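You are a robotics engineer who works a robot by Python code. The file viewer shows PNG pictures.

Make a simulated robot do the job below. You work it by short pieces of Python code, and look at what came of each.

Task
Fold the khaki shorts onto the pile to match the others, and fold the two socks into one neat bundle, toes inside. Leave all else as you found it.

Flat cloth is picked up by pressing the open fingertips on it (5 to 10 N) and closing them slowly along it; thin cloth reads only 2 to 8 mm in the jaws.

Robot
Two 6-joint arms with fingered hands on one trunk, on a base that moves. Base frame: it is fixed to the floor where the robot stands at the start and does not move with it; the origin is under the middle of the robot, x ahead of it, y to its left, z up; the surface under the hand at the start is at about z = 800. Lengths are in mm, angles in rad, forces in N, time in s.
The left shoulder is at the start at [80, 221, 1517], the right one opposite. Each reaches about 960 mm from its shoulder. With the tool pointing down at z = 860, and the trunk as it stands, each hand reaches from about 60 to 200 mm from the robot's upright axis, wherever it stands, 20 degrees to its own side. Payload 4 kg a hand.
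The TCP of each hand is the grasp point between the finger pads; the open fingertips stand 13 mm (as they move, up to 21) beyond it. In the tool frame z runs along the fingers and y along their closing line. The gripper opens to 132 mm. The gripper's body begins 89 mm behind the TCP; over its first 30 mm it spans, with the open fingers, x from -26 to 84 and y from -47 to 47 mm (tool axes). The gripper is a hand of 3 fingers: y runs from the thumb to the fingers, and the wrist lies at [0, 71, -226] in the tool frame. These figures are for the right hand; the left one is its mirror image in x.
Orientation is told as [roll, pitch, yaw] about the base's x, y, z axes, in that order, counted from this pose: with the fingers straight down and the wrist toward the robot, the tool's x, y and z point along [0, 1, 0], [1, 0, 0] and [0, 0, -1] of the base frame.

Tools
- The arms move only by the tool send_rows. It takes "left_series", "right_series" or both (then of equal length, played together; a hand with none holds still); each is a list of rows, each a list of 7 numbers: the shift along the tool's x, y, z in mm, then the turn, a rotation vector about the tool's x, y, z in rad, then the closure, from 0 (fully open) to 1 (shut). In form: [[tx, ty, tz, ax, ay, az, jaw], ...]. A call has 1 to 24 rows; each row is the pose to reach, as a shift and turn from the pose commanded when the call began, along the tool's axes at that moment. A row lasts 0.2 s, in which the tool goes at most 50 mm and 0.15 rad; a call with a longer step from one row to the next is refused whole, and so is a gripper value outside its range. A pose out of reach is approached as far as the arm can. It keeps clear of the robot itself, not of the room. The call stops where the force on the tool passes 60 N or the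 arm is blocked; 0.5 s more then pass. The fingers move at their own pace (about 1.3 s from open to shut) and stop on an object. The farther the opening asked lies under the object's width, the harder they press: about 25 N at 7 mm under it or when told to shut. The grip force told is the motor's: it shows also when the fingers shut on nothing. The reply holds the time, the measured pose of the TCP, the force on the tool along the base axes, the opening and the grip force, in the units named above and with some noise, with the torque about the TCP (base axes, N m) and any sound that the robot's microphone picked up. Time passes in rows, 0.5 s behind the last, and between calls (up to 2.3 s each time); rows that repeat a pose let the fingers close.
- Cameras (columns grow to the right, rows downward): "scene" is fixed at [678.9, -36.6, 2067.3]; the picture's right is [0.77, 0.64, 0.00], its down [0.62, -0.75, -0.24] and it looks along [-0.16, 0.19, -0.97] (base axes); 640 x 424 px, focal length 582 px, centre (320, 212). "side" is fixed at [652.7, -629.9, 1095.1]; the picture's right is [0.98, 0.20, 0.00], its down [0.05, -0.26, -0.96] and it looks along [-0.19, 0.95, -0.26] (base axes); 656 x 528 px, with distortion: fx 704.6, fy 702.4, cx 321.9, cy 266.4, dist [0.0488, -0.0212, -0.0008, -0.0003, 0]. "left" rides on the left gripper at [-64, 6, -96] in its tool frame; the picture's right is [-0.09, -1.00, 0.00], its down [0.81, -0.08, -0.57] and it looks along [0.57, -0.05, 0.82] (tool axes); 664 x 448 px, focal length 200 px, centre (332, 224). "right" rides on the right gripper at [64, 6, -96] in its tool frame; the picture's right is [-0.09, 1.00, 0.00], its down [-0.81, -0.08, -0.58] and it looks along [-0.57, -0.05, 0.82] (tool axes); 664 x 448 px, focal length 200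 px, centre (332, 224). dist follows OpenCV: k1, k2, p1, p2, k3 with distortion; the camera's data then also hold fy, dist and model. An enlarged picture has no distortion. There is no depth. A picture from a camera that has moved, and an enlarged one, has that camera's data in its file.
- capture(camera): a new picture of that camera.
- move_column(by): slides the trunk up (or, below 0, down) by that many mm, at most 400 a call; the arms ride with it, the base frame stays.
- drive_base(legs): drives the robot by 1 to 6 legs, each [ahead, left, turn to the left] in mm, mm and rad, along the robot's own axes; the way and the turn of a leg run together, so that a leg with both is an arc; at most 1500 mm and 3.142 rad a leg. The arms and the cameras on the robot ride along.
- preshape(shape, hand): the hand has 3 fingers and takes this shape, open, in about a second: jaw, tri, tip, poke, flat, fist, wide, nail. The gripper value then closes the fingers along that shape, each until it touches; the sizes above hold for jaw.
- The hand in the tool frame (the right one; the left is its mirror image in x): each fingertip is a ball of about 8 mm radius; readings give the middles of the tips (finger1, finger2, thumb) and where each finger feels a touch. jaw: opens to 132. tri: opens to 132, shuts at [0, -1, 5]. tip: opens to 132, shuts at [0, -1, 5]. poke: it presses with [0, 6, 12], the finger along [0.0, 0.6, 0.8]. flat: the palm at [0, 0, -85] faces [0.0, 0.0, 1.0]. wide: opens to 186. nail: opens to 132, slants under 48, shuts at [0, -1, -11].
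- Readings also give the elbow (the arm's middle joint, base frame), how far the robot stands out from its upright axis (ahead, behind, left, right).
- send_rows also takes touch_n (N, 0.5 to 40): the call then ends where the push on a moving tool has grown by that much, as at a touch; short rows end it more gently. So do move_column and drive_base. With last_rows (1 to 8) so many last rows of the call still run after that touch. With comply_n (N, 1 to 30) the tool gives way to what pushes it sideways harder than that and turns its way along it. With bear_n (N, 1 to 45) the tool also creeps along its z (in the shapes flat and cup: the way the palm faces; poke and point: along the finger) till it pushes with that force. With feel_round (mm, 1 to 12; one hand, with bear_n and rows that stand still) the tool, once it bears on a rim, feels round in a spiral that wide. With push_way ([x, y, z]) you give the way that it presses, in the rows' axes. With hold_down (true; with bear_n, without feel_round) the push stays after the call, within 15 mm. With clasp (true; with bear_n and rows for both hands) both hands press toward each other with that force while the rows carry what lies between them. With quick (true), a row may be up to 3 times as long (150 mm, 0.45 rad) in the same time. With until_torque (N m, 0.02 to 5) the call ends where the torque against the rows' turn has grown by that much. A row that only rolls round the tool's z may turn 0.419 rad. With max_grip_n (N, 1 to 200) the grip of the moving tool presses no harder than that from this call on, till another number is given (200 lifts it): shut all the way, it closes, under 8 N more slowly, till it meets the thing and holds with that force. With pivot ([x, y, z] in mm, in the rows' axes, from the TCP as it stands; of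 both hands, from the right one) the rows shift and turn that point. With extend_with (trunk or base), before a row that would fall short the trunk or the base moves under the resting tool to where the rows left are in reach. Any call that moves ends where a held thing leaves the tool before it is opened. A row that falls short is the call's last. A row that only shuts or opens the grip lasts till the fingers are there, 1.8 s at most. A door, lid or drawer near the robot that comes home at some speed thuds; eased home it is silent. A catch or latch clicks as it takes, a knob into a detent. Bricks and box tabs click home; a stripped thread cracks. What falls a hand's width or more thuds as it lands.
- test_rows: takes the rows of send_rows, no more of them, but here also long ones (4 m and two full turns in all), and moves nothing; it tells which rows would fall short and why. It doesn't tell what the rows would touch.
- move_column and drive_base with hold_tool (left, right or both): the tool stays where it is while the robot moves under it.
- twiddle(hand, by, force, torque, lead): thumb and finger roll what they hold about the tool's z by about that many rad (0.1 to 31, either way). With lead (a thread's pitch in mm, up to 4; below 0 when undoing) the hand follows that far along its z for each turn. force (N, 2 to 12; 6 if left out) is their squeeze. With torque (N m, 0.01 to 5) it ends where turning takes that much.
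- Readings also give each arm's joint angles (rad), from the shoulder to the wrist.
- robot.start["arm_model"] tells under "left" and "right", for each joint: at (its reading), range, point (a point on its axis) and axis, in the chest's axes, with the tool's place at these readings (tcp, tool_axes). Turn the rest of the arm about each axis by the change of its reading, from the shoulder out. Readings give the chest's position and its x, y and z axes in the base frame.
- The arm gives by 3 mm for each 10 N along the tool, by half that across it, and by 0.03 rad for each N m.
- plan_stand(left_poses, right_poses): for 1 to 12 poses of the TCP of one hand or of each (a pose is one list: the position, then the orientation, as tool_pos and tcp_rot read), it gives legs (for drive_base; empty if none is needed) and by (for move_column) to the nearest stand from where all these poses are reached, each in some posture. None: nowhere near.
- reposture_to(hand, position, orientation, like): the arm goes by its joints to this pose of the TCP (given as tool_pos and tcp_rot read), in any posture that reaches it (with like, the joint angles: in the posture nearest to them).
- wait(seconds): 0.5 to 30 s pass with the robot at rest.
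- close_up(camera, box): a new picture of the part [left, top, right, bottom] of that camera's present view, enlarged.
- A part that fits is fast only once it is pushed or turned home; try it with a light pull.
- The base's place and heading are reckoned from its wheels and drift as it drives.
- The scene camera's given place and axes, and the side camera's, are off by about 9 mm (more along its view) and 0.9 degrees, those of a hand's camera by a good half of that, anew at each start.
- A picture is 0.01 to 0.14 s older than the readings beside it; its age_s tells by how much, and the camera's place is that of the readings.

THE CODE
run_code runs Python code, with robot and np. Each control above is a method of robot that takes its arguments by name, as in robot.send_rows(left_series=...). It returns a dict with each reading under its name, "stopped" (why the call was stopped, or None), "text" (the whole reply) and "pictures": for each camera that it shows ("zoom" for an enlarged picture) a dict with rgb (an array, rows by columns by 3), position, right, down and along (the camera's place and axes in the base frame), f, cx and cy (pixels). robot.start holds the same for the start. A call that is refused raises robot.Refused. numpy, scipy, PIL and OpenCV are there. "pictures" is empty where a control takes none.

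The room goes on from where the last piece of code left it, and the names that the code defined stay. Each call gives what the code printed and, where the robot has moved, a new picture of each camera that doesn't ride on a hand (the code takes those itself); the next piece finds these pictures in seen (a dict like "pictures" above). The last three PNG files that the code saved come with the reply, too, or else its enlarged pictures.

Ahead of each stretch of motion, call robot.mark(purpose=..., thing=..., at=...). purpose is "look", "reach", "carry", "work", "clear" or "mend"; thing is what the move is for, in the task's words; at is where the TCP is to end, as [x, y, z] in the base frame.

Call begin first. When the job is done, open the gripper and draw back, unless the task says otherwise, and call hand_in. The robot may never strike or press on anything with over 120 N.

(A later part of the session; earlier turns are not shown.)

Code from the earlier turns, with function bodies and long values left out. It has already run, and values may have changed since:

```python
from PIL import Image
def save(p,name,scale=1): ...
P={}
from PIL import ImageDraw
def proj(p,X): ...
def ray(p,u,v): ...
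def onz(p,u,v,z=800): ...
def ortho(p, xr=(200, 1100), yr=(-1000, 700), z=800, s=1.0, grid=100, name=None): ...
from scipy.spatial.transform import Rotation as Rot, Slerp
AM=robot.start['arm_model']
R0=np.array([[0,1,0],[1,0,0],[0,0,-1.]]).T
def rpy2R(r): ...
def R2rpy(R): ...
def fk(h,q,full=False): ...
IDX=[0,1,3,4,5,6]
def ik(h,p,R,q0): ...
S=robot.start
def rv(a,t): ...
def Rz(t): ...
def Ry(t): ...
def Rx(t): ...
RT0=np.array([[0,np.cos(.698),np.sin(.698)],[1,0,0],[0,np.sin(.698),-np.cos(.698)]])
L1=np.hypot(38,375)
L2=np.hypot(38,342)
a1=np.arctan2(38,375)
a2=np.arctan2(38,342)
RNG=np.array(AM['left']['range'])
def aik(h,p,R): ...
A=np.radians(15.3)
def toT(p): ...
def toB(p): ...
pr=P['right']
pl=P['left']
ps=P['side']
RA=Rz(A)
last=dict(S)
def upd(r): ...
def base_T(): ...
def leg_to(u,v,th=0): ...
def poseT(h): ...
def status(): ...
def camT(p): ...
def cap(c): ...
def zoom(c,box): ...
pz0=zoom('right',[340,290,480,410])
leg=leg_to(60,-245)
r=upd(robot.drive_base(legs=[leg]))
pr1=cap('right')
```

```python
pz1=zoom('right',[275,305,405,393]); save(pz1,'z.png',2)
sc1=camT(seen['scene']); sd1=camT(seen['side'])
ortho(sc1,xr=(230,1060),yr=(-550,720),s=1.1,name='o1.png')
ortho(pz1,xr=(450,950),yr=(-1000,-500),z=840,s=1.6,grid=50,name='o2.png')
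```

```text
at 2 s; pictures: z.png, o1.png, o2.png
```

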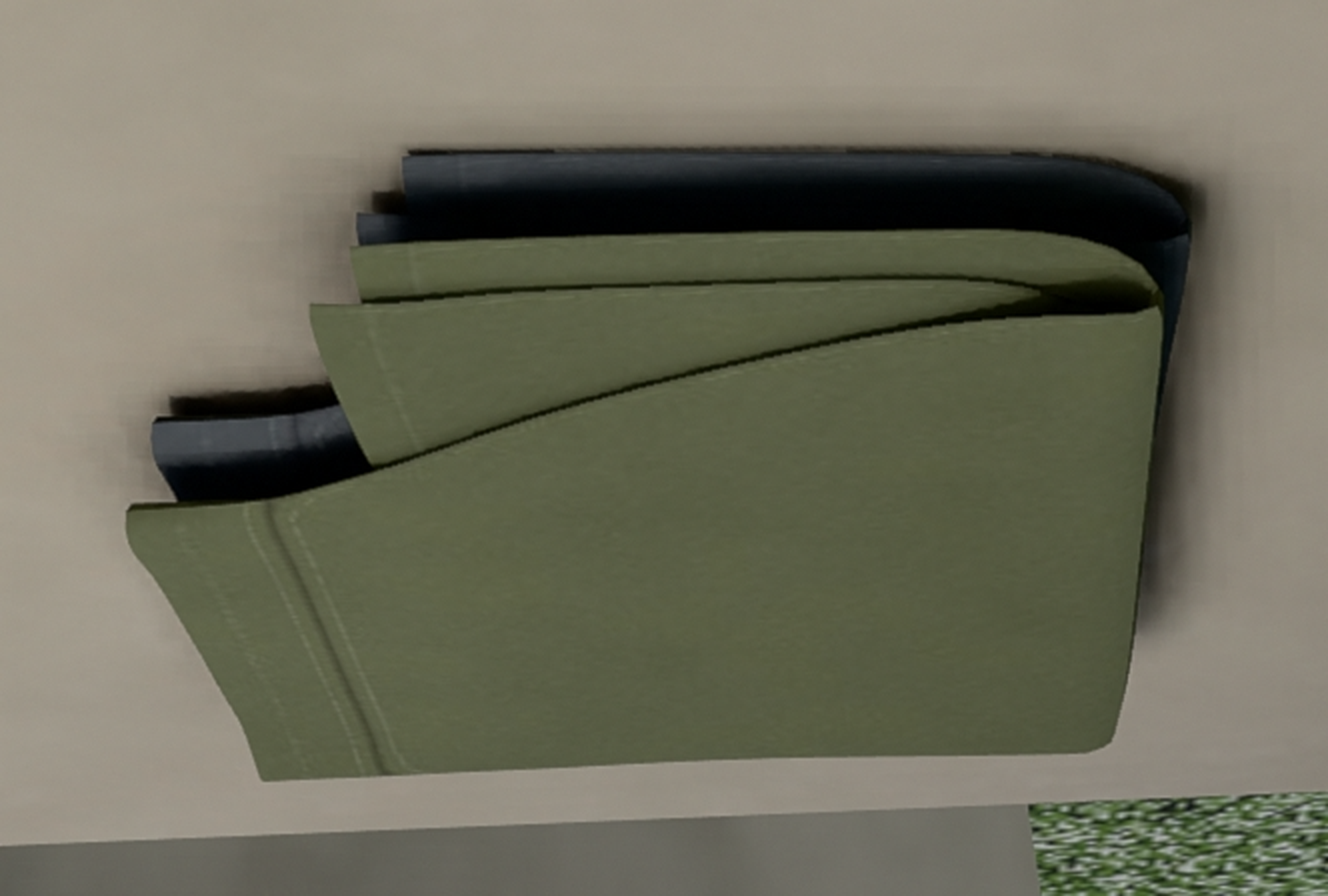

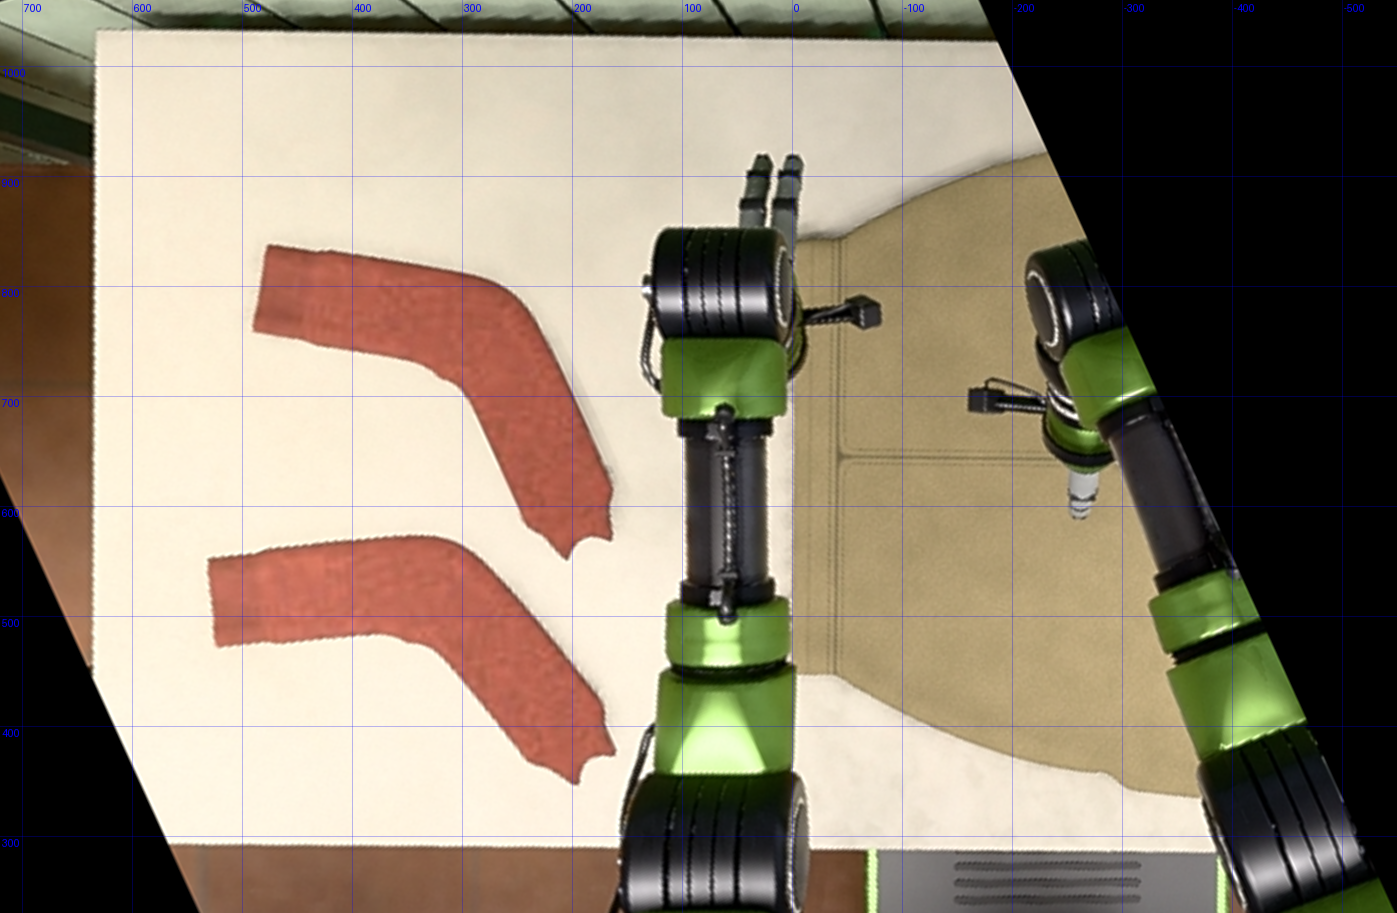

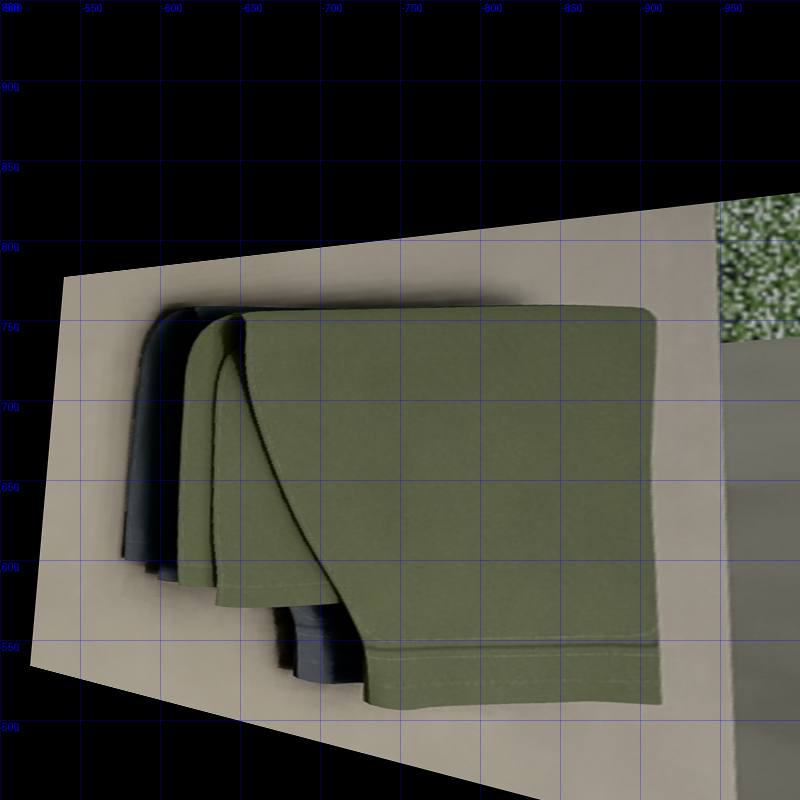

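```python
def tri(*obs):
    M=np.zeros((3,3));b=np.zeros(3);rs=[]
    for p,u,v in obs:
        d=ray(p,u,v);Pm=np.eye(3)-np.outer(d,d);M+=Pm;b+=Pm@p['position'];rs.append((Pm,p['position']))
    X=np.linalg.solve(M,b); return np.round(X,1),[round(float(np.linalg.norm(Pm@(X-o))),1) for Pm,o in rs]
print('green waist seam side',tri((pz1,127/2,510/2),(pz0,209,273)))
print('green waist centre fold',tri((pz1,262/2,780/2),(pz0,259,357)))
print('navy hem',tri((pz1,403/2,157/2),(pz0,292,147)))
print('green hem top',tri((pz1,311/2,305/2),(pz0,271,202)))
print('green hem low',tri((pz1,352/2,248/2),(pz0,280,181)))
print('navy waist',tri((pz1,153/2,420/2),(pz0,210,243)))
pr0=camT(P['right']); pl0=camT(P['left'])
print('crotch',tri((pr0,765/2,430/2),(pr1,600/2,353/2)))
print('H1i',tri((pr0,766/2,582/2),(pr1,598/2,545/2)))
print('H2i',tri((pr0,834/2,567/2),(pr1,670/2,541/2)))
print('table corner',tri((pr0,673/2,793/2),(pr1,487/2,778/2)))
pl1=cap('left'); save(pl1,'l.png',2)
for z in (830,835,840,845):
    print(z,[np.round(onz(pz1,u/2,v/2,z)[:2]) for u,v in [(127,510),(262,780),(1110,745),(1160,310),(311,305)]])
sz=zoom('side',[160,200,490,320]); save(sz,'z.png',2)
```

```text
green waist seam side (array([ 500.3, -766. ,  822.6]), [3.1, 3.1])
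green waist centre fold (array([ 503.1, -945.7,  826.8]), [3.1, 3.1])
navy hem (array([ 590. , -639.4,  802.8]), [2.6, 2.6])
green hem top (array([ 566.3, -664.8,  823. ]), [2.3, 2.3])
green hem low (array([ 575.8, -659. ,  813.4]), [2.2, 2.2])
navy waist (array([ 506.8, -754.4,  806.5]), [2.6, 2.6])
crotch (array([ 622.9, -284.8,  808.1]), [1.8, 1.8])
H1i (array([ 584.4, -474.8,  801.1]), [2.1, 2.1])
H2i (array([ 653. , -474.8,  801.3]), [2.4, 2.4])
table corner (array([  276.6, -1046.6,   812.2]), [3.8, 3.8])
830 [array([ 503., -755.]), array([ 503., -946.]), array([ 762., -937.]), array([ 758., -674.]), array([ 568., -655.])]
835 [array([ 507., -743.]), array([ 506., -929.]), array([ 760., -921.]), array([ 757., -663.]), array([ 570., -645.])]
840 [array([ 510., -731.]), array([ 510., -913.]), array([ 758., -905.]), array([ 755., -653.]), array([ 572., -635.])]
845 [array([ 514., -718.]), array([ 514., -896.]), array([ 756., -888.]), array([ 753., -642.]), array([ 575., -625.])]
at 2 s; pictures: l.png, z.png
```

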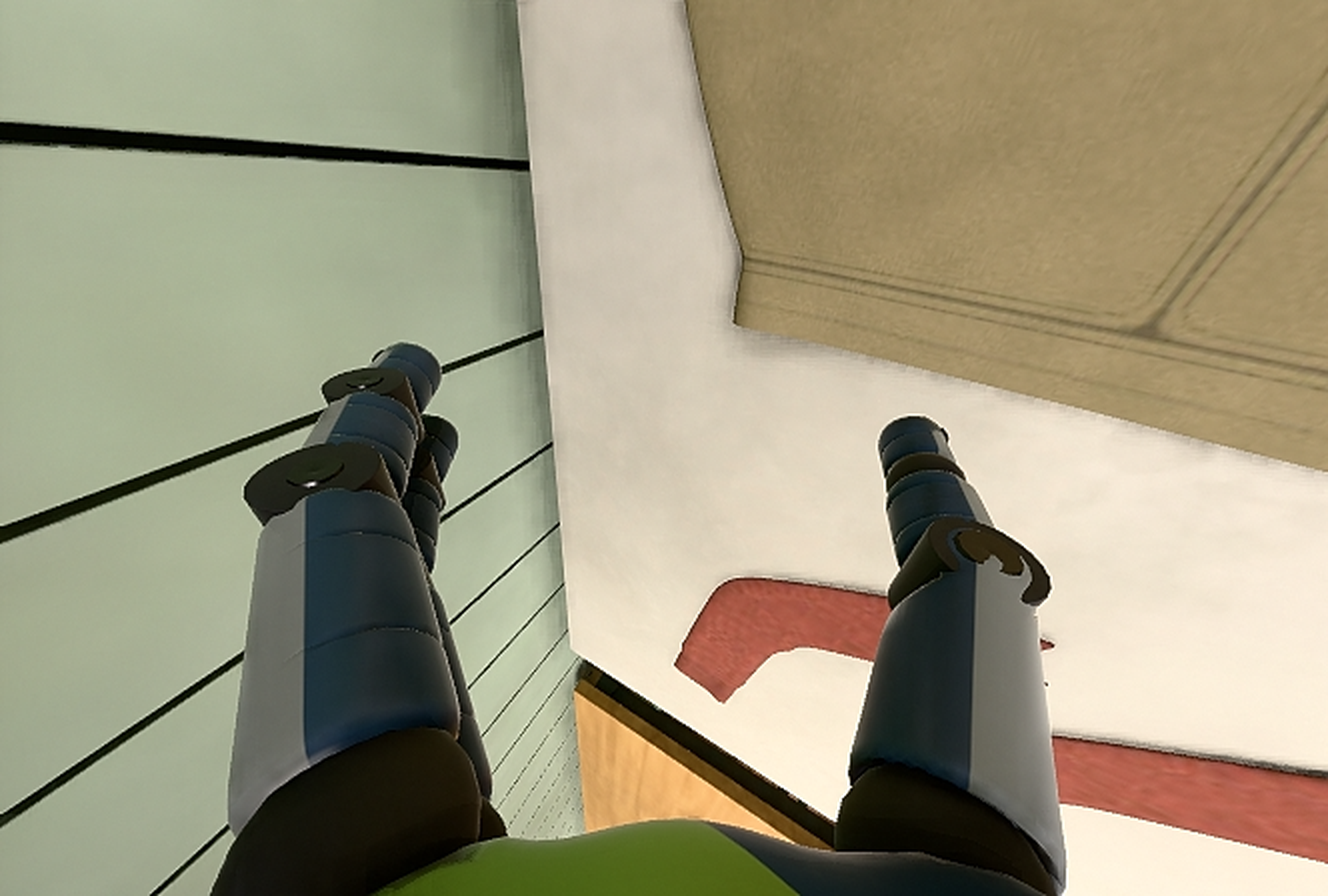

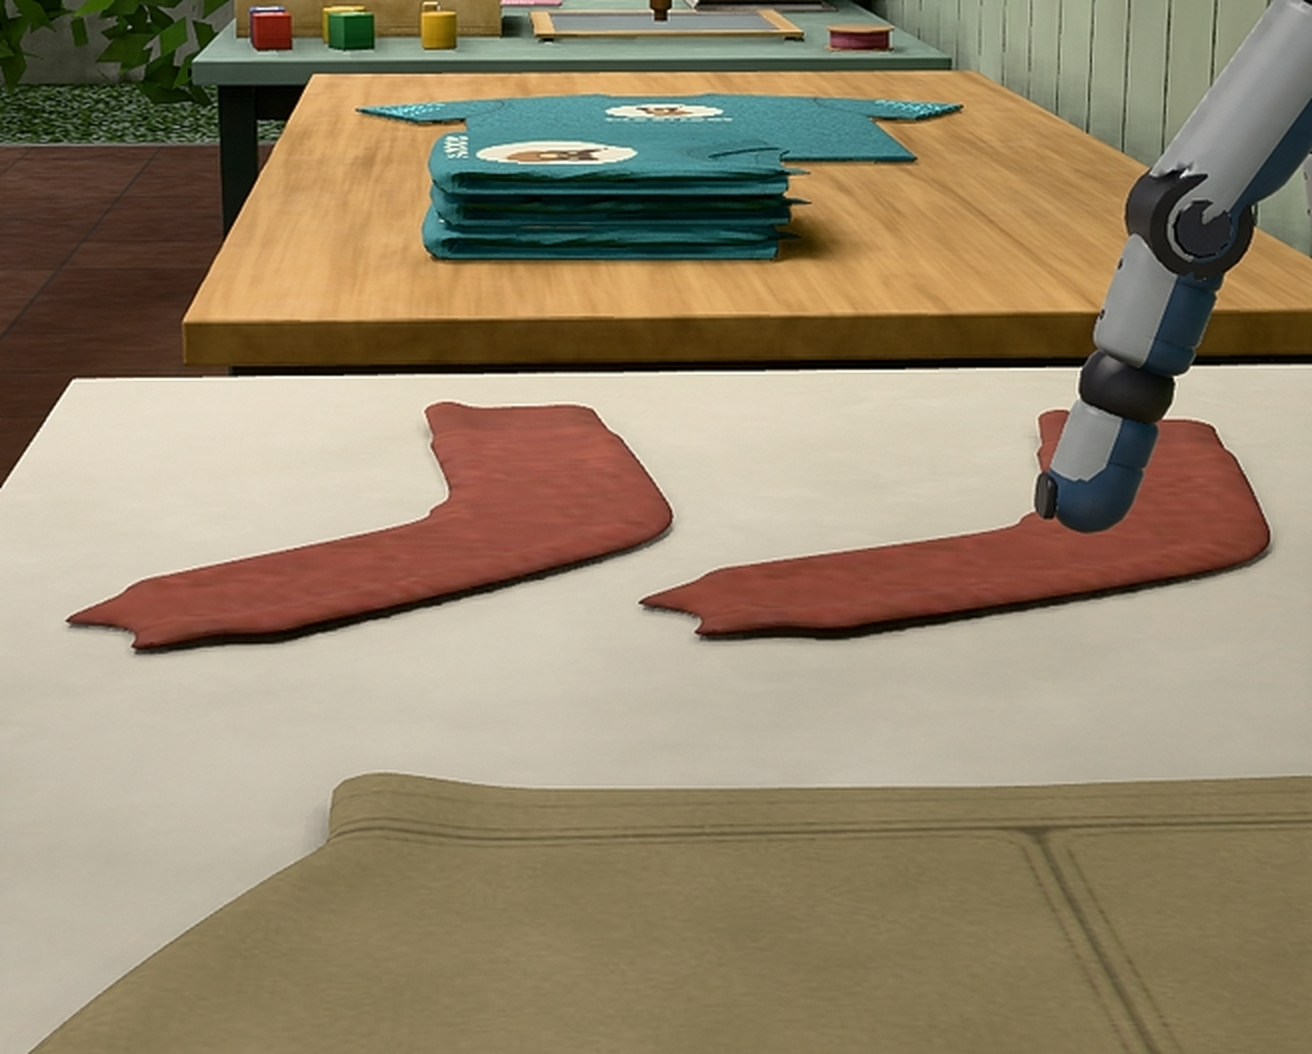

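```python
for h,p in (('left',pl1),('right',pr1)):
    pos,R=poseT(h)
    I=Image.fromarray(p['rgb'].astype('uint8')).resize((664*2,448*2),Image.LANCZOS); D=ImageDraw.Draw(I)
    for t in last[h+'_fingertips']:
        uv,z=proj(p,pos+R@np.array(t)); rr=8*p['f']/z*2
        D.ellipse([uv[0]*2-rr,uv[1]*2-rr,uv[0]*2+rr,uv[1]*2+rr],outline=(255,0,0))
    I.crop((250,280,1080,560)).resize((1660,560)).save(h+'_tips.png')
def ori(yaw,tau=0,roll=0):
    # tau>0: fingers point back toward the robot (about table v axis)
    return Rx(np.radians(roll))@Ry(np.radians(tau))@Rz(np.radians(yaw))@R0
def chk(h,p,R,base,cz):
    bu,bv,th=base; Rb=Rz(th)
    o=aik(h,Rb.T@(np.array(p,float)-[bu,bv,cz])-[3,0,0],Rb.T@R)
    if not o: return None
    o=[k for k in o if k[0][5]<0][0]
    return o
def show(h,p,R,base,cz):
    o=chk(h,p,R,base,cz); return 'far' if o is None else 'm%.2f D%d q%s'%(o[1],o[2],np.round(o[0][IDX],2))
for name,h,p,yaw,taus,base,czs in [
 ('pinch','right',(325,-438,820),85,[0],(54,-243,0),[1517]),
 ('pinch','left',(428,-42,820),-105,[0],(54,-243,0),[1517]),
 ('drag','right',(155,-417,880),85,[0,10,20,30],(54,-243,0),[1517]),
 ('drag','left',(255,-62,880),-105,[0,10,20,30],(54,-243,0),[1517]),
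 ('apex','right',(400,-417,1030),85,[0,10,20],(54,-243,0),[1517]),
 ('apex','left',(400,-62,950),-105,[0,10,20],(54,-243,0),[1517]),
 ('end','right',(725,-417,835),85,[30,40,50],(200,-243,0),[1450,1400,1350]),
 ('end','left',(630,-62,835),-105,[30,40,50],(200,-243,0),[1450,1400,1350])]:
    for cz in czs:
        for tau in taus: print(name,h,cz,tau,show(h,p,ori(yaw,tau),base,cz))
```

```text
pinch right 1517 0 m0.28 D521 q[-0.45 -0.38  1.74 -0.59 -1.73 -1.02]
pinch left 1517 0 m0.54 D554 q[-0.31 -0.2   1.6  -0.7  -1.47 -1.42]
drag right 1517 0 m-0.07 D429 q[-1.32 -0.69  2.08 -0.12 -2.08 -0.18]
drag right 1517 10 m-0.11 D437 q[-1.04 -0.65  2.05 -0.19 -2.11 -0.55]
drag right 1517 20 m-0.16 D455 q[-0.83 -0.58  1.99 -0.24 -2.17 -0.84]
drag right 1517 30 m-0.23 D481 q[-0.69 -0.5   1.89 -0.28 -2.24 -1.06]
drag left 1517 0 m0.21 D438 q[-0.8  -0.61  2.05 -0.6  -1.8  -1.06]
drag left 1517 10 m0.16 D449 q[-0.64 -0.53  2.01 -0.57 -1.85 -1.31]
drag left 1517 20 m0.08 D470 q[-0.53 -0.44  1.93 -0.54 -1.92 -1.5 ]
drag left 1517 30 m0.00 D497 q[-0.46 -0.35  1.83 -0.52 -2.01 -1.66]
apex right 1517 0 m-0.21 D397 q[-0.4  -0.17  2.19 -0.79 -2.22 -1.51]
apex right 1517 10 m-0.31 D427 q[-0.36 -0.08  2.09 -0.81 -2.32 -1.67]
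apex right 1517 20 m-0.39 D462 q[-0.32  0.01  1.96 -0.84 -2.39 -1.8 ]
apex left 1517 0 m0.19 D437 q[-0.41 -0.29  2.05 -0.71 -1.81 -1.59]
apex left 1517 10 m0.08 D461 q[-0.36 -0.19  1.97 -0.68 -1.92 -1.73]
apex left 1517 20 m-0.02 D491 q[-0.32 -0.09  1.86 -0.67 -2.02 -1.86]
end right 1450 30 m0.17 D716 q[-0.2   0.73  0.45 -0.59 -1.84 -1.43]
end right 1450 40 far
end right 1450 50 far
end right 1400 30 m-0.04 D687 q[-0.2   0.61  0.82 -0.65 -2.04 -1.59]
end right 1400 40 far
end right 1400 50 far
end right 1350 30 m-0.17 D661 q[-0.2   0.57  1.03 -0.72 -2.18 -1.72]
end right 1350 40 m-0.15 D700 q[-0.19  0.72  0.69 -0.68 -2.16 -1.72]
end right 1350 50 far
end left 1450 30 m0.09 D618 q[-0.24  0.23  1.29 -0.62 -1.92 -1.88]
end left 1450 40 m0.05 D656 q[-0.22  0.35  1.06 -0.6  -1.96 -1.93]
end left 1450 50 m0.06 D695 q[-0.21  0.5   0.75 -0.58 -1.95 -1.95]
end left 1400 30 m-0.03 D586 q[-0.24  0.22  1.45 -0.66 -2.04 -1.98]
end left 1400 40 m-0.08 D624 q[-0.22  0.32  1.26 -0.65 -2.09 -2.04]
end left 1400 50 m-0.10 D663 q[-0.21  0.43  1.01 -0.63 -2.11 -2.08]
end left 1350 30 m-0.14 D557 q[-0.24  0.23  1.59 -0.71 -2.15 -2.08]
end left 1350 40 m-0.20 D595 q[-0.22  0.31  1.41 -0.71 -2.2  -2.15]
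end left 1350 50 m-0.23 D634 q[-0.21  0.4   1.2  -0.7  -2.24 -2.2 ]
at 2 s; pictures: left_tips.png, right_tips.png
```

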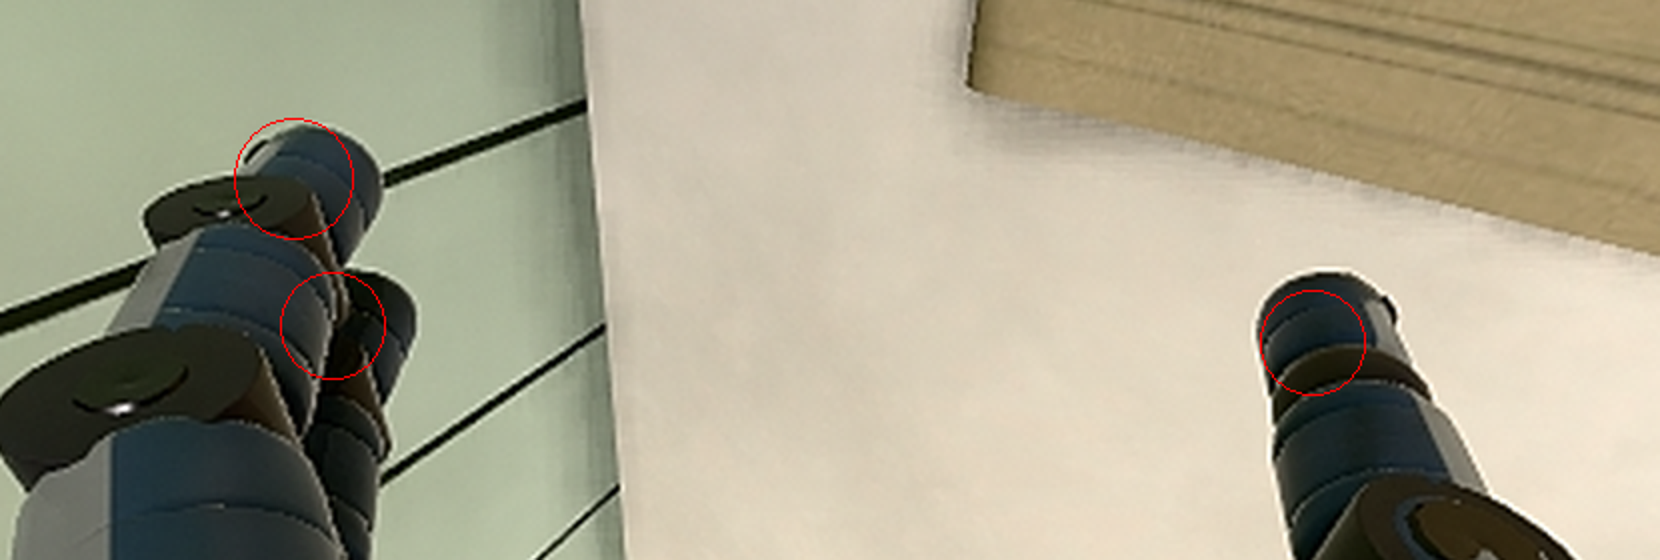

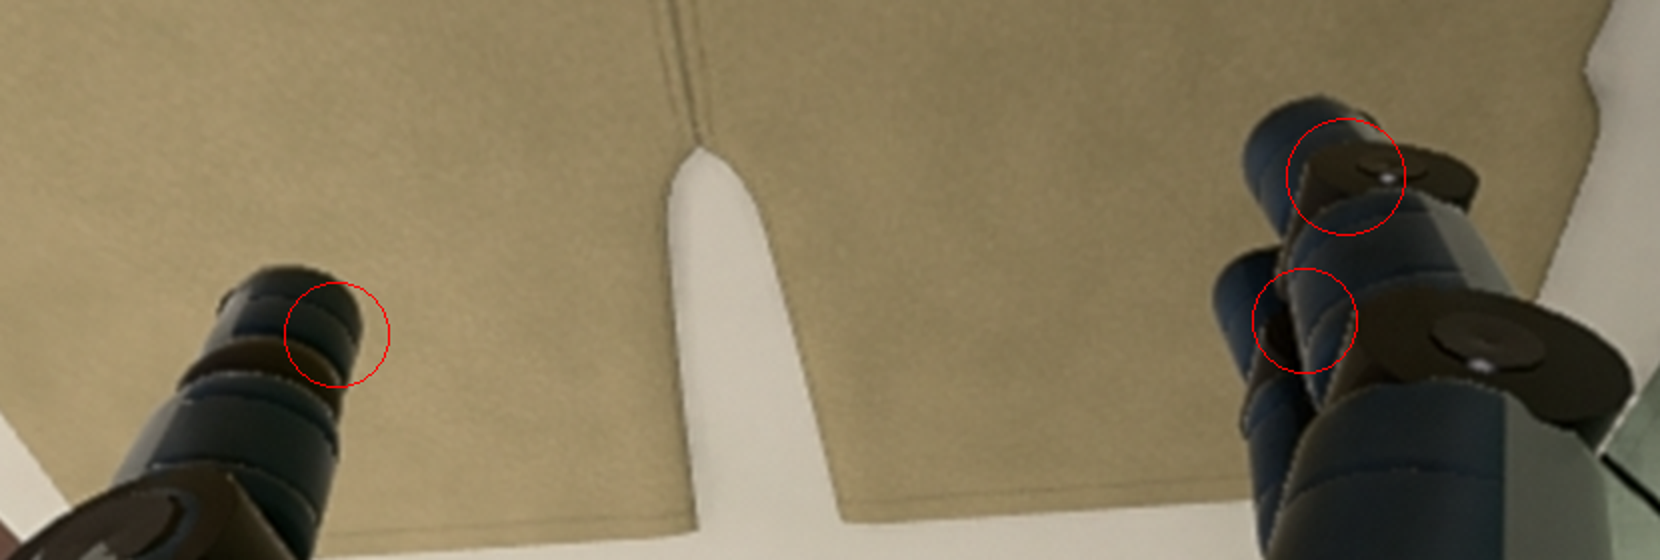

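```python
CAMFIX={'right':np.array([0,0,0.]),'left':np.array([0,0,0.])}
for name,h,p,yaws,taus,base,czs in [
 ('pinch','right',(339,-462,820),[165],[0],(54,-243,0),[1517]),
 ('pinch','left',(454,-22,820),[150,160],[0],(54,-243,0),[1517]),
 ('drag','right',(170,-462,880),[165],[30,45],(54,-243,0),[1517]),
 ('drag','left',(285,-22,880),[150,160],[30,45],(54,-243,0),[1517]),
 ('apex','right',(400,-462,1030),[165],[20,30,45],(54,-243,0),[1517]),
 ('apex','left',(400,-22,950),[150,160],[30,45],(54,-243,0),[1517]),
 ('end','right',(725,-462,835),[165],[45,60],(200,-243,0),[1517,1450,1400]),
 ('end','left',(620,-22,835),[150,160],[45,60],(200,-243,0),[1517,1450,1400])]:
    for cz in czs:
      for yaw in yaws:
        for tau in taus: print(name,h,cz,yaw,tau,show(h,p,ori(yaw,tau),base,cz))
```

```text
pinch right 1517 165 0 m0.52 D492 q[-0.14 -0.58  1.85 -0.43 -0.66 -2.48]
pinch left 1517 150 0 m0.76 D540 q[ 0.14 -0.28  1.66  0.54 -0.87  2.24]
pinch left 1517 160 0 m0.51 D537 q[ 0.09 -0.29  1.67  0.41 -0.78  2.49]
drag right 1517 165 30 m0.35 D418 q[-0.21 -0.76  2.12 -0.21 -1.24 -2.66]
drag right 1517 165 45 m0.20 D455 q[-0.13 -0.6   1.99 -0.15 -1.52 -2.8 ]
drag left 1517 150 30 m0.48 D464 q[ 0.17 -0.43  1.95  0.34 -1.48  2.52]
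drag left 1517 150 45 m0.32 D512 q[ 0.13 -0.28  1.77  0.31 -1.69  2.63]
drag left 1517 160 30 m0.29 D459 q[ 0.12 -0.45  1.97  0.24 -1.41  2.71]
drag left 1517 160 45 m0.21 D507 q[ 0.09 -0.29  1.8   0.21 -1.64  2.79]
apex right 1517 165 20 m0.10 D378 q[-0.07 -0.2   2.25 -0.19 -1.72 -2.9 ]
apex right 1517 165 30 m0.07 D413 q[-0.06 -0.1   2.14 -0.19 -1.88 -2.93]
apex right 1517 165 45 m-0.06 D472 q[-0.05  0.03  1.93 -0.18 -2.06 -2.97]
apex left 1517 150 30 m0.30 D475 q[ 0.11 -0.13  1.92  0.34 -1.71  2.66]
apex left 1517 150 45 m0.13 D531 q[ 0.09  0.01  1.7   0.33 -1.88  2.73]
apex left 1517 160 30 m0.19 D469 q[ 0.08 -0.15  1.94  0.23 -1.66  2.81]
apex left 1517 160 45 m0.14 D525 q[ 0.06  0.    1.72  0.22 -1.85  2.87]
end right 1517 165 45 far
end right 1517 165 60 far
end right 1450 165 45 m0.12 D691 q[-0.04  0.57  0.78 -0.16 -1.46 -2.88]
end right 1450 165 60 far
end right 1400 165 45 m0.09 D663 q[-0.04  0.52  1.02 -0.16 -1.64 -2.91]
end right 1400 165 60 far
end left 1517 150 45 m0.39 D664 q[ 0.08  0.28  1.01  0.32 -1.48  2.62]
end left 1517 150 60 far
end left 1517 160 45 m0.21 D658 q[ 0.05  0.26  1.05  0.22 -1.45  2.79]
end left 1517 160 60 m0.22 D719 q[ 0.05  0.61  0.34  0.21 -1.35  2.78]
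end left 1450 150 45 m0.31 D618 q[ 0.08  0.22  1.29  0.32 -1.7   2.69]
end left 1450 150 60 m0.26 D678 q[ 0.07  0.42  0.9   0.3  -1.75  2.71]
end left 1450 160 45 m0.17 D612 q[ 0.05  0.21  1.33  0.22 -1.66  2.84]
end left 1450 160 60 m0.15 D673 q[ 0.05  0.4   0.94  0.21 -1.73  2.86]
end left 1400 150 45 m0.17 D585 q[ 0.08  0.21  1.46  0.33 -1.84  2.73]
end left 1400 150 60 m0.09 D646 q[ 0.07  0.37  1.13  0.32 -1.92  2.77]
end left 1400 160 45 m0.13 D580 q[ 0.05  0.2   1.48  0.22 -1.81  2.87]
end left 1400 160 60 m0.11 D641 q[ 0.05  0.35  1.16  0.22 -1.9   2.89]
at 2 s; pictures: none, as the robot has not moved
```

```python
CAMFIX={'right':(5.0,2.0),'left':(-2.9,0.0)}
def fixcam(c,p):
    if c in CAMFIX:
        p=dict(p); p['position']=p['position']+CAMFIX[c][0]*p['right']+CAMFIX[c][1]*p['down']
    return p
def cap(c): return fixcam(c,camT(robot.capture(camera=c)['pictures'][c]))
def zoom(c,box): return fixcam(c,camT(robot.close_up(camera=c,box=[int(b) for b in box])['pictures']['zoom']))
pz0=fixcam('right',pz0);pz1=fixcam('right',pz1);pr0=fixcam('right',pr0);pr1=fixcam('right',pr1);pl0=fixcam('left',pl0);pl1=fixcam('left',pl1)
JAW={'left':0.0,'right':0.0}
def c_of(opening): return float(np.clip(1-opening/132.,0,1))
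def ease(n,kind='both'):
    t=np.arange(1,n+1)/n
    if kind=='lin': return t
    tt=np.linspace(0,1,401); a=.25
    v=np.ones_like(tt)
    if kind in('both','in'): v=np.minimum(v,tt/a+.12)
    if kind in('both','out'): v=np.minimum(v,(1-tt)/a+.12)
    s=np.r_[0,np.cumsum((v[1:]+v[:-1])/2)]; return np.interp(t,tt,s/s[-1])
from scipy.interpolate import PchipInterpolator
def path(keys,n,kind='both',ts=None):
    """keys: list of (u,v,z,yaw,tau,roll,jaw) incl. start; returns n poses (p,R,jaw)"""
    K=np.array(keys,float)
    if ts is None:
        d=np.maximum(np.linalg.norm(np.diff(K[:,:3],axis=0),axis=1)/50,np.linalg.norm(np.diff(K[:,3:6],axis=0),axis=1)/8.6)+1e-3
        ts=np.r_[0,np.cumsum(d)]
    ts=np.array(ts,float)/ts[-1]
    f=PchipInterpolator(ts,K,axis=0); V=f(ease(n,kind))
    return [(x[:3],ori(x[3],x[4],x[5]),float(np.clip(x[6],0,1))) for x in V]
def cur(h,yaw_near=None):
    p,R=poseT(h); r,t,y=Rot.from_matrix(R@R0.T).as_euler('XYZ',degrees=True)
    if yaw_near is not None: y+=360*np.round((yaw_near-y)/360)
    return [p[0],p[1],p[2],y,t,r,JAW[h]]
def rows_of(h,poses,ref=None):
    p0,Rr=ref if ref is not None else poseT(h)
    return [[float(x) for x in np.r_[Rr.T@(np.array(p)-p0),Rot.from_matrix(Rr.T@R).as_rotvec(),j]] for p,R,j in poses]
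def audit(h,poses,base=None,cz=None):
    base=base or base_T(); cz=cz or last['chest position'][2]
    p0,Rp=poseT(h); ms=[];st=[];an=[];Ds=[]
    for p,R,j in poses:
        o=chk(h,p,R,base,cz); ms.append(-9 if o is None else round(o[1],2)); Ds.append(999 if o is None else o[2])
        st.append(np.linalg.norm(p-p0)); an.append(np.linalg.norm(Rot.from_matrix(Rp.T@R).as_rotvec())); p0,Rp=p,R
    print(h,'margins',[float(m) for m in ms],'maxD %d'%max(Ds),'step %.1f %.3f'%(max(st),max(an)))
def test(L=None,R=None):
    kw={}
    if L: audit('left',L); kw['left_series']=rows_of('left',L)
    if R: audit('right',R); kw['right_series']=rows_of('right',R)
    r=robot.test_rows(**kw); print(r['text']); return r
def go(L=None,R=None,**kw):
    if L: kw['left_series']=rows_of('left',L)
    if R: kw['right_series']=rows_of('right',R)
    r=upd(robot.send_rows(**kw))
    if L: JAW['left']=L[-1][2]
    if R: JAW['right']=R[-1][2]
    status(); return r
def mark(purpose,thing,p): robot.mark(purpose=purpose,thing=thing,at=[float(x) for x in toB(p[:3])])
c0=c_of(44)
Lp=path([cur('left'),(620,-22,945,70,-10,0,c0*.5),(459,-28,870,152,0,0,c0)],24,'lin',ts=[0,1,2])
Rp=path([cur('right'),(520,-350,925,80,-8,0,c0*.5),(342,-460,870,160,0,0,c0)],24,'lin',ts=[0,1,2])
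test(Lp,Rp)
```

```text
left margins [0.16, 0.12, 0.09, 0.07, 0.05, 0.04, 0.04, 0.05, 0.07, 0.09, 0.12, 0.16, 0.21, 0.26, 0.32, 0.38, 0.45, 0.52, 0.6, 0.68, 0.77, 0.77, 0.75, 0.61] maxD 670 step 15.3 0.127
right margins [-0.04, -0.11, -0.15, -0.18, -0.19, -0.18, -0.17, -0.14, -0.1, -0.06, -0.01, 0.05, 0.12, 0.19, 0.26, 0.34, 0.43, 0.52, 0.62, 0.61, 0.59, 0.57, 0.56, 0.54] maxD 709 step 19.5 0.119
right hand would fall short: row 1, 2, 3, 4, 5, 6, 7, 8, 9, 10, 11, 12, 13, 14, 15, 16, 17, 18, 19, 20, 21, 22, 23, 24 (row 1: joint 5 at its end (1 is at the shoulder); short by 13.0 mm and 0.105 rad; another posture of the arm reaches the last pose; with extend_with the robot looks for a place from which the rows are in reach)
left fingertips at the last pose, as now bent (base frame): [[378.0, 122.0, 865.0], [373.0, 99.0, 865.0], [521.0, 78.0, 866.0]]
right fingertips at the last pose, as now bent (base frame): [[374.0, -361.0, 867.0], [376.0, -337.0, 867.0], [523.0, -361.0, 868.0]]
at 2 s; pictures: scene, side
```

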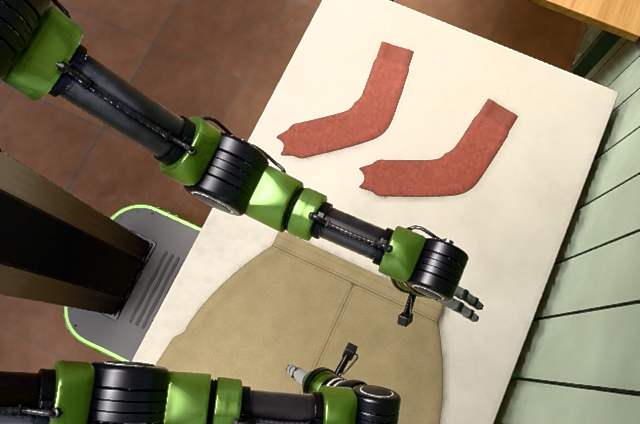

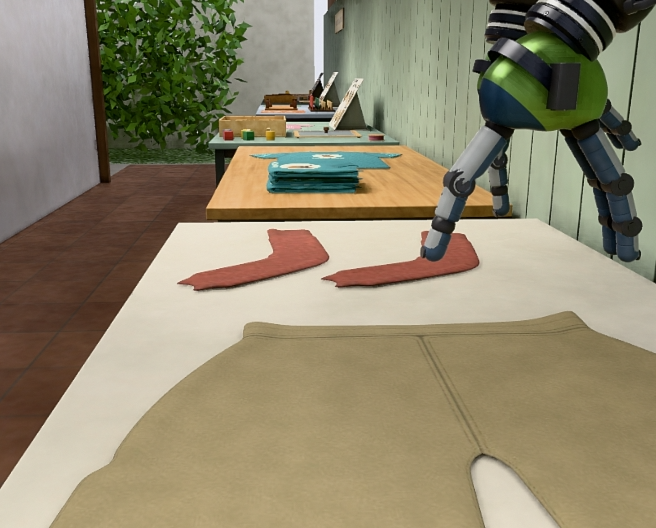

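```python
Rp=path([cur('right'),(640,-280,945,17,-14,0,c0*.15),(520,-360,915,80,-15,0,c0*.5),(342,-460,870,160,0,0,c0)],24,'lin',ts=[0,.28,1,2])
r=test(Lp,Rp)
if 'fall short' not in r['text']:
    mark('reach','khaki shorts',Rp[-1][0])
    r=go(Lp,Rp); print(last['left_fingertips'],last['right_fingertips'])
    pl=cap('left');pr=cap('right'); save(pl,'l.png',2); save(pr,'r.png',2)
```

```text
left margins [0.16, 0.12, 0.09, 0.07, 0.05, 0.04, 0.04, 0.05, 0.07, 0.09, 0.12, 0.16, 0.21, 0.26, 0.32, 0.38, 0.45, 0.52, 0.6, 0.68, 0.77, 0.77, 0.75, 0.61] maxD 670 step 15.3 0.127
right margins [-0.03, -0.05, -0.05, -0.07, -0.08, -0.08, -0.07, -0.04, -0.01, 0.04, 0.09, 0.16, 0.23, 0.3, 0.37, 0.45, 0.53, 0.62, 0.64, 0.62, 0.59, 0.57, 0.56, 0.54] maxD 697 step 18.4 0.136
right hand would fall short: row 1, 2, 3, 4, 5, 6, 7, 8, 9, 10, 11, 12, 13, 14, 15, 16, 17, 18, 19, 20, 21, 22, 23, 24 (row 1: joint 5 at its end (1 is at the shoulder); short by 11.0 mm and 0.122 rad; another posture of the arm reaches the last pose; with extend_with the robot looks for a place from which the rows are in reach)
left fingertips at the last pose, as now bent (base frame): [[378.0, 122.0, 865.0], [373.0, 99.0, 865.0], [521.0, 78.0, 866.0]]
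right fingertips at the last pose, as now bent (base frame): [[374.0, -361.0, 867.0], [376.0, -337.0, 867.0], [523.0, -361.0, 868.0]]
at 2 s; pictures: scene, side
```

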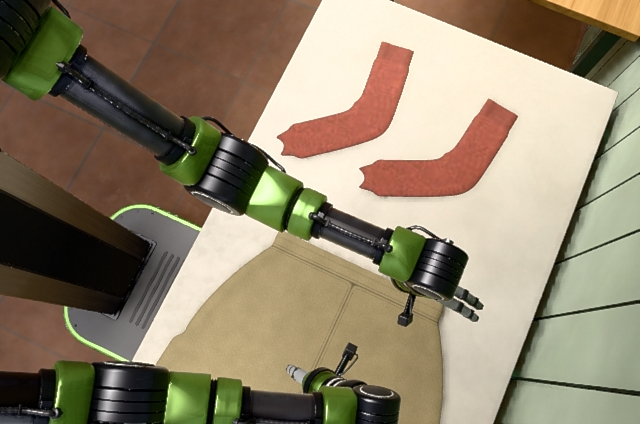

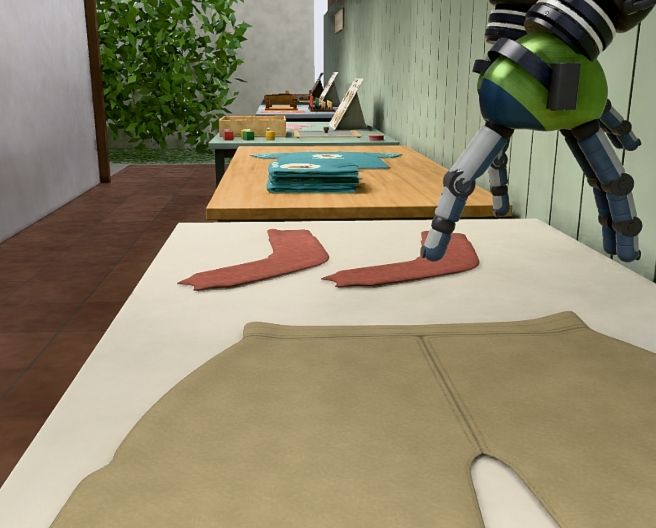

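```python
Rp=path([cur('right'),(672,-280,915,10,-22,0,c0*.15),(560,-360,890,75,-20,0,c0*.5),(342,-460,870,160,0,0,c0)],24,'lin',ts=[0,.3,1,2])
r=test(Lp,Rp)
if 'fall short' not in r['text']:
    mark('reach','khaki shorts',Rp[-1][0])
    r=go(Lp,Rp); print(last['left_fingertips'],last['right_fingertips'])
    pl=cap('left');pr=cap('right'); save(pl,'l.png',2); save(pr,'r.png',2)
```

```text
left margins [0.16, 0.12, 0.09, 0.07, 0.05, 0.04, 0.04, 0.05, 0.07, 0.09, 0.12, 0.16, 0.21, 0.26, 0.32, 0.38, 0.45, 0.52, 0.6, 0.68, 0.77, 0.77, 0.75, 0.61] maxD 670 step 15.3 0.127
right margins [0.05, 0.1, 0.16, 0.18, 0.17, 0.16, 0.14, 0.14, 0.15, 0.18, 0.22, 0.27, 0.32, 0.38, 0.45, 0.52, 0.59, 0.67, 0.72, 0.68, 0.64, 0.61, 0.58, 0.54] maxD 700 step 22.2 0.157
every row is in reach
left fingertips at the last pose, as now bent (base frame): [[378.0, 122.0, 865.0], [373.0, 99.0, 865.0], [521.0, 78.0, 866.0]]
right fingertips at the last pose, as now bent (base frame): [[374.0, -361.0, 867.0], [376.0, -337.0, 867.0], [523.0, -361.0, 868.0]]
Traceback (most recent call last):
  File "code14", line 6, in <module>
    r=go(Lp,Rp); print(last['left_fingertips'],last['right_fingertips'])
  File "code12", line 52, in go
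    r=upd(robot.send_rows(**kw))
          ~~~~~~~~~~~~~~~^^^^^^
Refused: row 9 steps farther than a row can; nothing moved
at 2 s; pictures: scene, side
```

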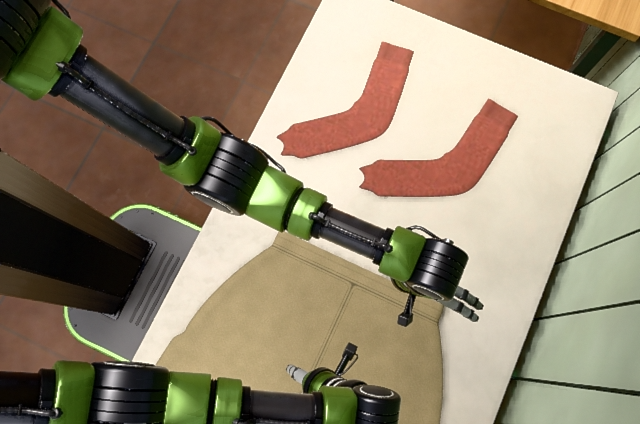

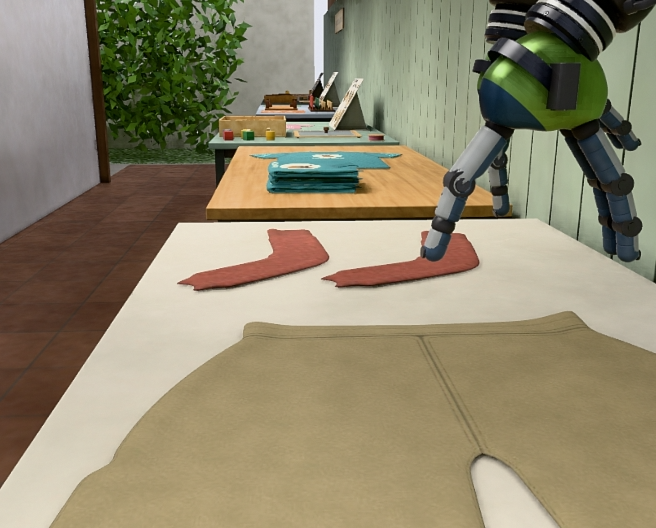

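```python
Rp=path([cur('right'),(672,-280,915,14,-22,0,c0*.15),(560,-360,890,75,-20,0,c0*.5),(342,-460,870,160,0,0,c0)],24,'lin',ts=[0,.3,1,2.08])
r=test(Lp,Rp)
if 'fall short' not in r['text']:
    mark('reach','khaki shorts',Rp[-1][0])
    r=go(Lp,Rp); print(last['left_fingertips'],last['right_fingertips'])
    pl=cap('left');pr=cap('right'); save(pl,'l.png',2); save(pr,'r.png',2)
```

```text
left margins [0.16, 0.12, 0.09, 0.07, 0.05, 0.04, 0.04, 0.05, 0.07, 0.09, 0.12, 0.16, 0.21, 0.26, 0.32, 0.38, 0.45, 0.52, 0.6, 0.68, 0.77, 0.77, 0.75, 0.61] maxD 670 step 15.3 0.127
right margins [0.05, 0.1, 0.16, 0.17, 0.17, 0.16, 0.15, 0.15, 0.17, 0.2, 0.24, 0.29, 0.35, 0.41, 0.47, 0.54, 0.61, 0.69, 0.71, 0.67, 0.64, 0.6, 0.57, 0.54] maxD 699 step 21.2 0.164
every row is in reach
left fingertips at the last pose, as now bent (base frame): [[378.0, 122.0, 865.0], [373.0, 99.0, 865.0], [521.0, 78.0, 866.0]]
right fingertips at the last pose, as now bent (base frame): [[374.0, -361.0, 867.0], [376.0, -337.0, 867.0], [523.0, -361.0, 868.0]]
Traceback (most recent call last):
  File "code15", line 6, in <module>
    r=go(Lp,Rp); print(last['left_fingertips'],last['right_fingertips'])
  File "code12", line 52, in go
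    r=upd(robot.send_rows(**kw))
          ~~~~~~~~~~~~~~~^^^^^^
Refused: row 1 steps farther than a row can; nothing moved
at 2 s; pictures: scene, side
```

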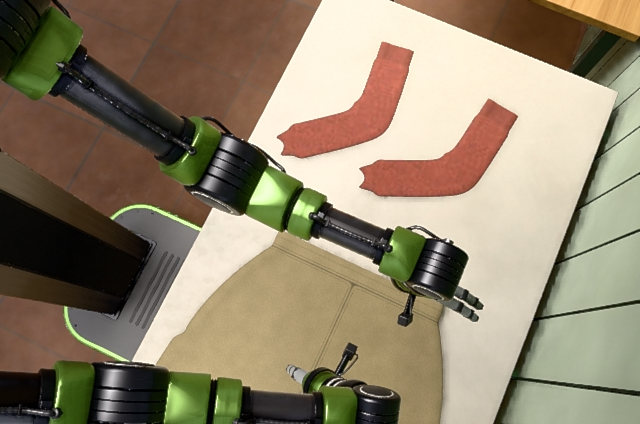

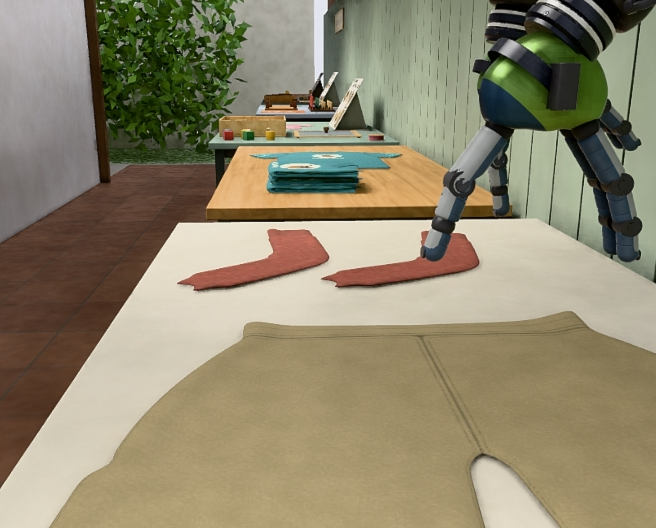

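```python
def epath(keys,n,kind='both',ts=None):
    K=np.array(keys,float)
    if ts is None:
        d=np.maximum(np.linalg.norm(np.diff(K[:,:3],axis=0),axis=1)/50,np.linalg.norm(np.diff(K[:,3:6],axis=0),axis=1)/8.6)+1e-3
        ts=np.r_[0,np.cumsum(d)]
    ts=np.array(ts,float)/ts[-1]; f=PchipInterpolator(ts,K,axis=0)
    tt=np.linspace(0,1,201); V=f(tt); Rs=Rot.from_matrix([ori(x[3],x[4],x[5]) for x in V])
    da=(Rs[:-1].inv()*Rs[1:]).magnitude()/.15; dp=np.linalg.norm(np.diff(V[:,:3],axis=0),axis=1)/50
    s=np.r_[0,np.cumsum(np.maximum(da,dp)+1e-6)]
    V=f(np.interp(ease(n,kind),s/s[-1],tt))
    return [(x[:3],ori(x[3],x[4],x[5]),float(np.clip(x[6],0,1))) for x in V]
Rp=epath([cur('right'),(672,-280,915,14,-22,0,c0*.15),(560,-360,890,75,-20,0,c0*.5),(342,-460,870,160,0,0,c0)],24,'lin')
r=test(Lp,Rp)
if 'fall short' not in r['text']:
    mark('reach','khaki shorts',Rp[-1][0])
    r=go(Lp,Rp); print(last['left_fingertips'],last['right_fingertips'])
    pl=cap('left');pr=cap('right'); save(pl,'l.png',2); save(pr,'r.png',2)
```

```text
left margins [0.16, 0.12, 0.09, 0.07, 0.05, 0.04, 0.04, 0.05, 0.07, 0.09, 0.12, 0.16, 0.21, 0.26, 0.32, 0.38, 0.45, 0.52, 0.6, 0.68, 0.77, 0.77, 0.75, 0.61] maxD 670 step 15.3 0.127
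right margins [0.04, 0.08, 0.14, 0.17, 0.17, 0.16, 0.15, 0.15, 0.16, 0.19, 0.22, 0.27, 0.32, 0.38, 0.44, 0.51, 0.58, 0.66, 0.72, 0.68, 0.64, 0.61, 0.58, 0.54] maxD 704 step 22.0 0.128
every row is in reach
left fingertips at the last pose, as now bent (base frame): [[378.0, 122.0, 865.0], [373.0, 99.0, 865.0], [521.0, 78.0, 866.0]]
right fingertips at the last pose, as now bent (base frame): [[374.0, -361.0, 867.0], [376.0, -337.0, 867.0], [523.0, -361.0, 868.0]]
t 7.7 stopped None base [ 5.38540e+01 -2.43128e+02 -5.00000e-03] chest z 1516.9
left [457.3 -27.1 869.9] rpy [  0.    0.3 152.3] F [-0.2, -0.1, -0.2] open 43.7 grip 0.1 q [0.113, -0.314, 0.0, 1.84, 0.457, -0.965, 2.391]
right [ 339.4 -461.2  871.3] rpy [1.000e-01 3.000e-01 1.604e+02] F [-0.2, -0.2, 0.6] open 43.9 grip 0.0 q [-0.215, -0.632, 0.0, 2.033, -0.483, -0.836, -2.36]
[[-11.2, 30.2, 5.1], [11.2, 29.8, 5.7], [0.3, -31.6, 4.2]] [[11.5, 29.6, 4.8], [-11.9, 29.4, 5.2], [-0.2, -31.5, 3.8]]
at 8 s; pictures: scene, side, l.png, r.png
```

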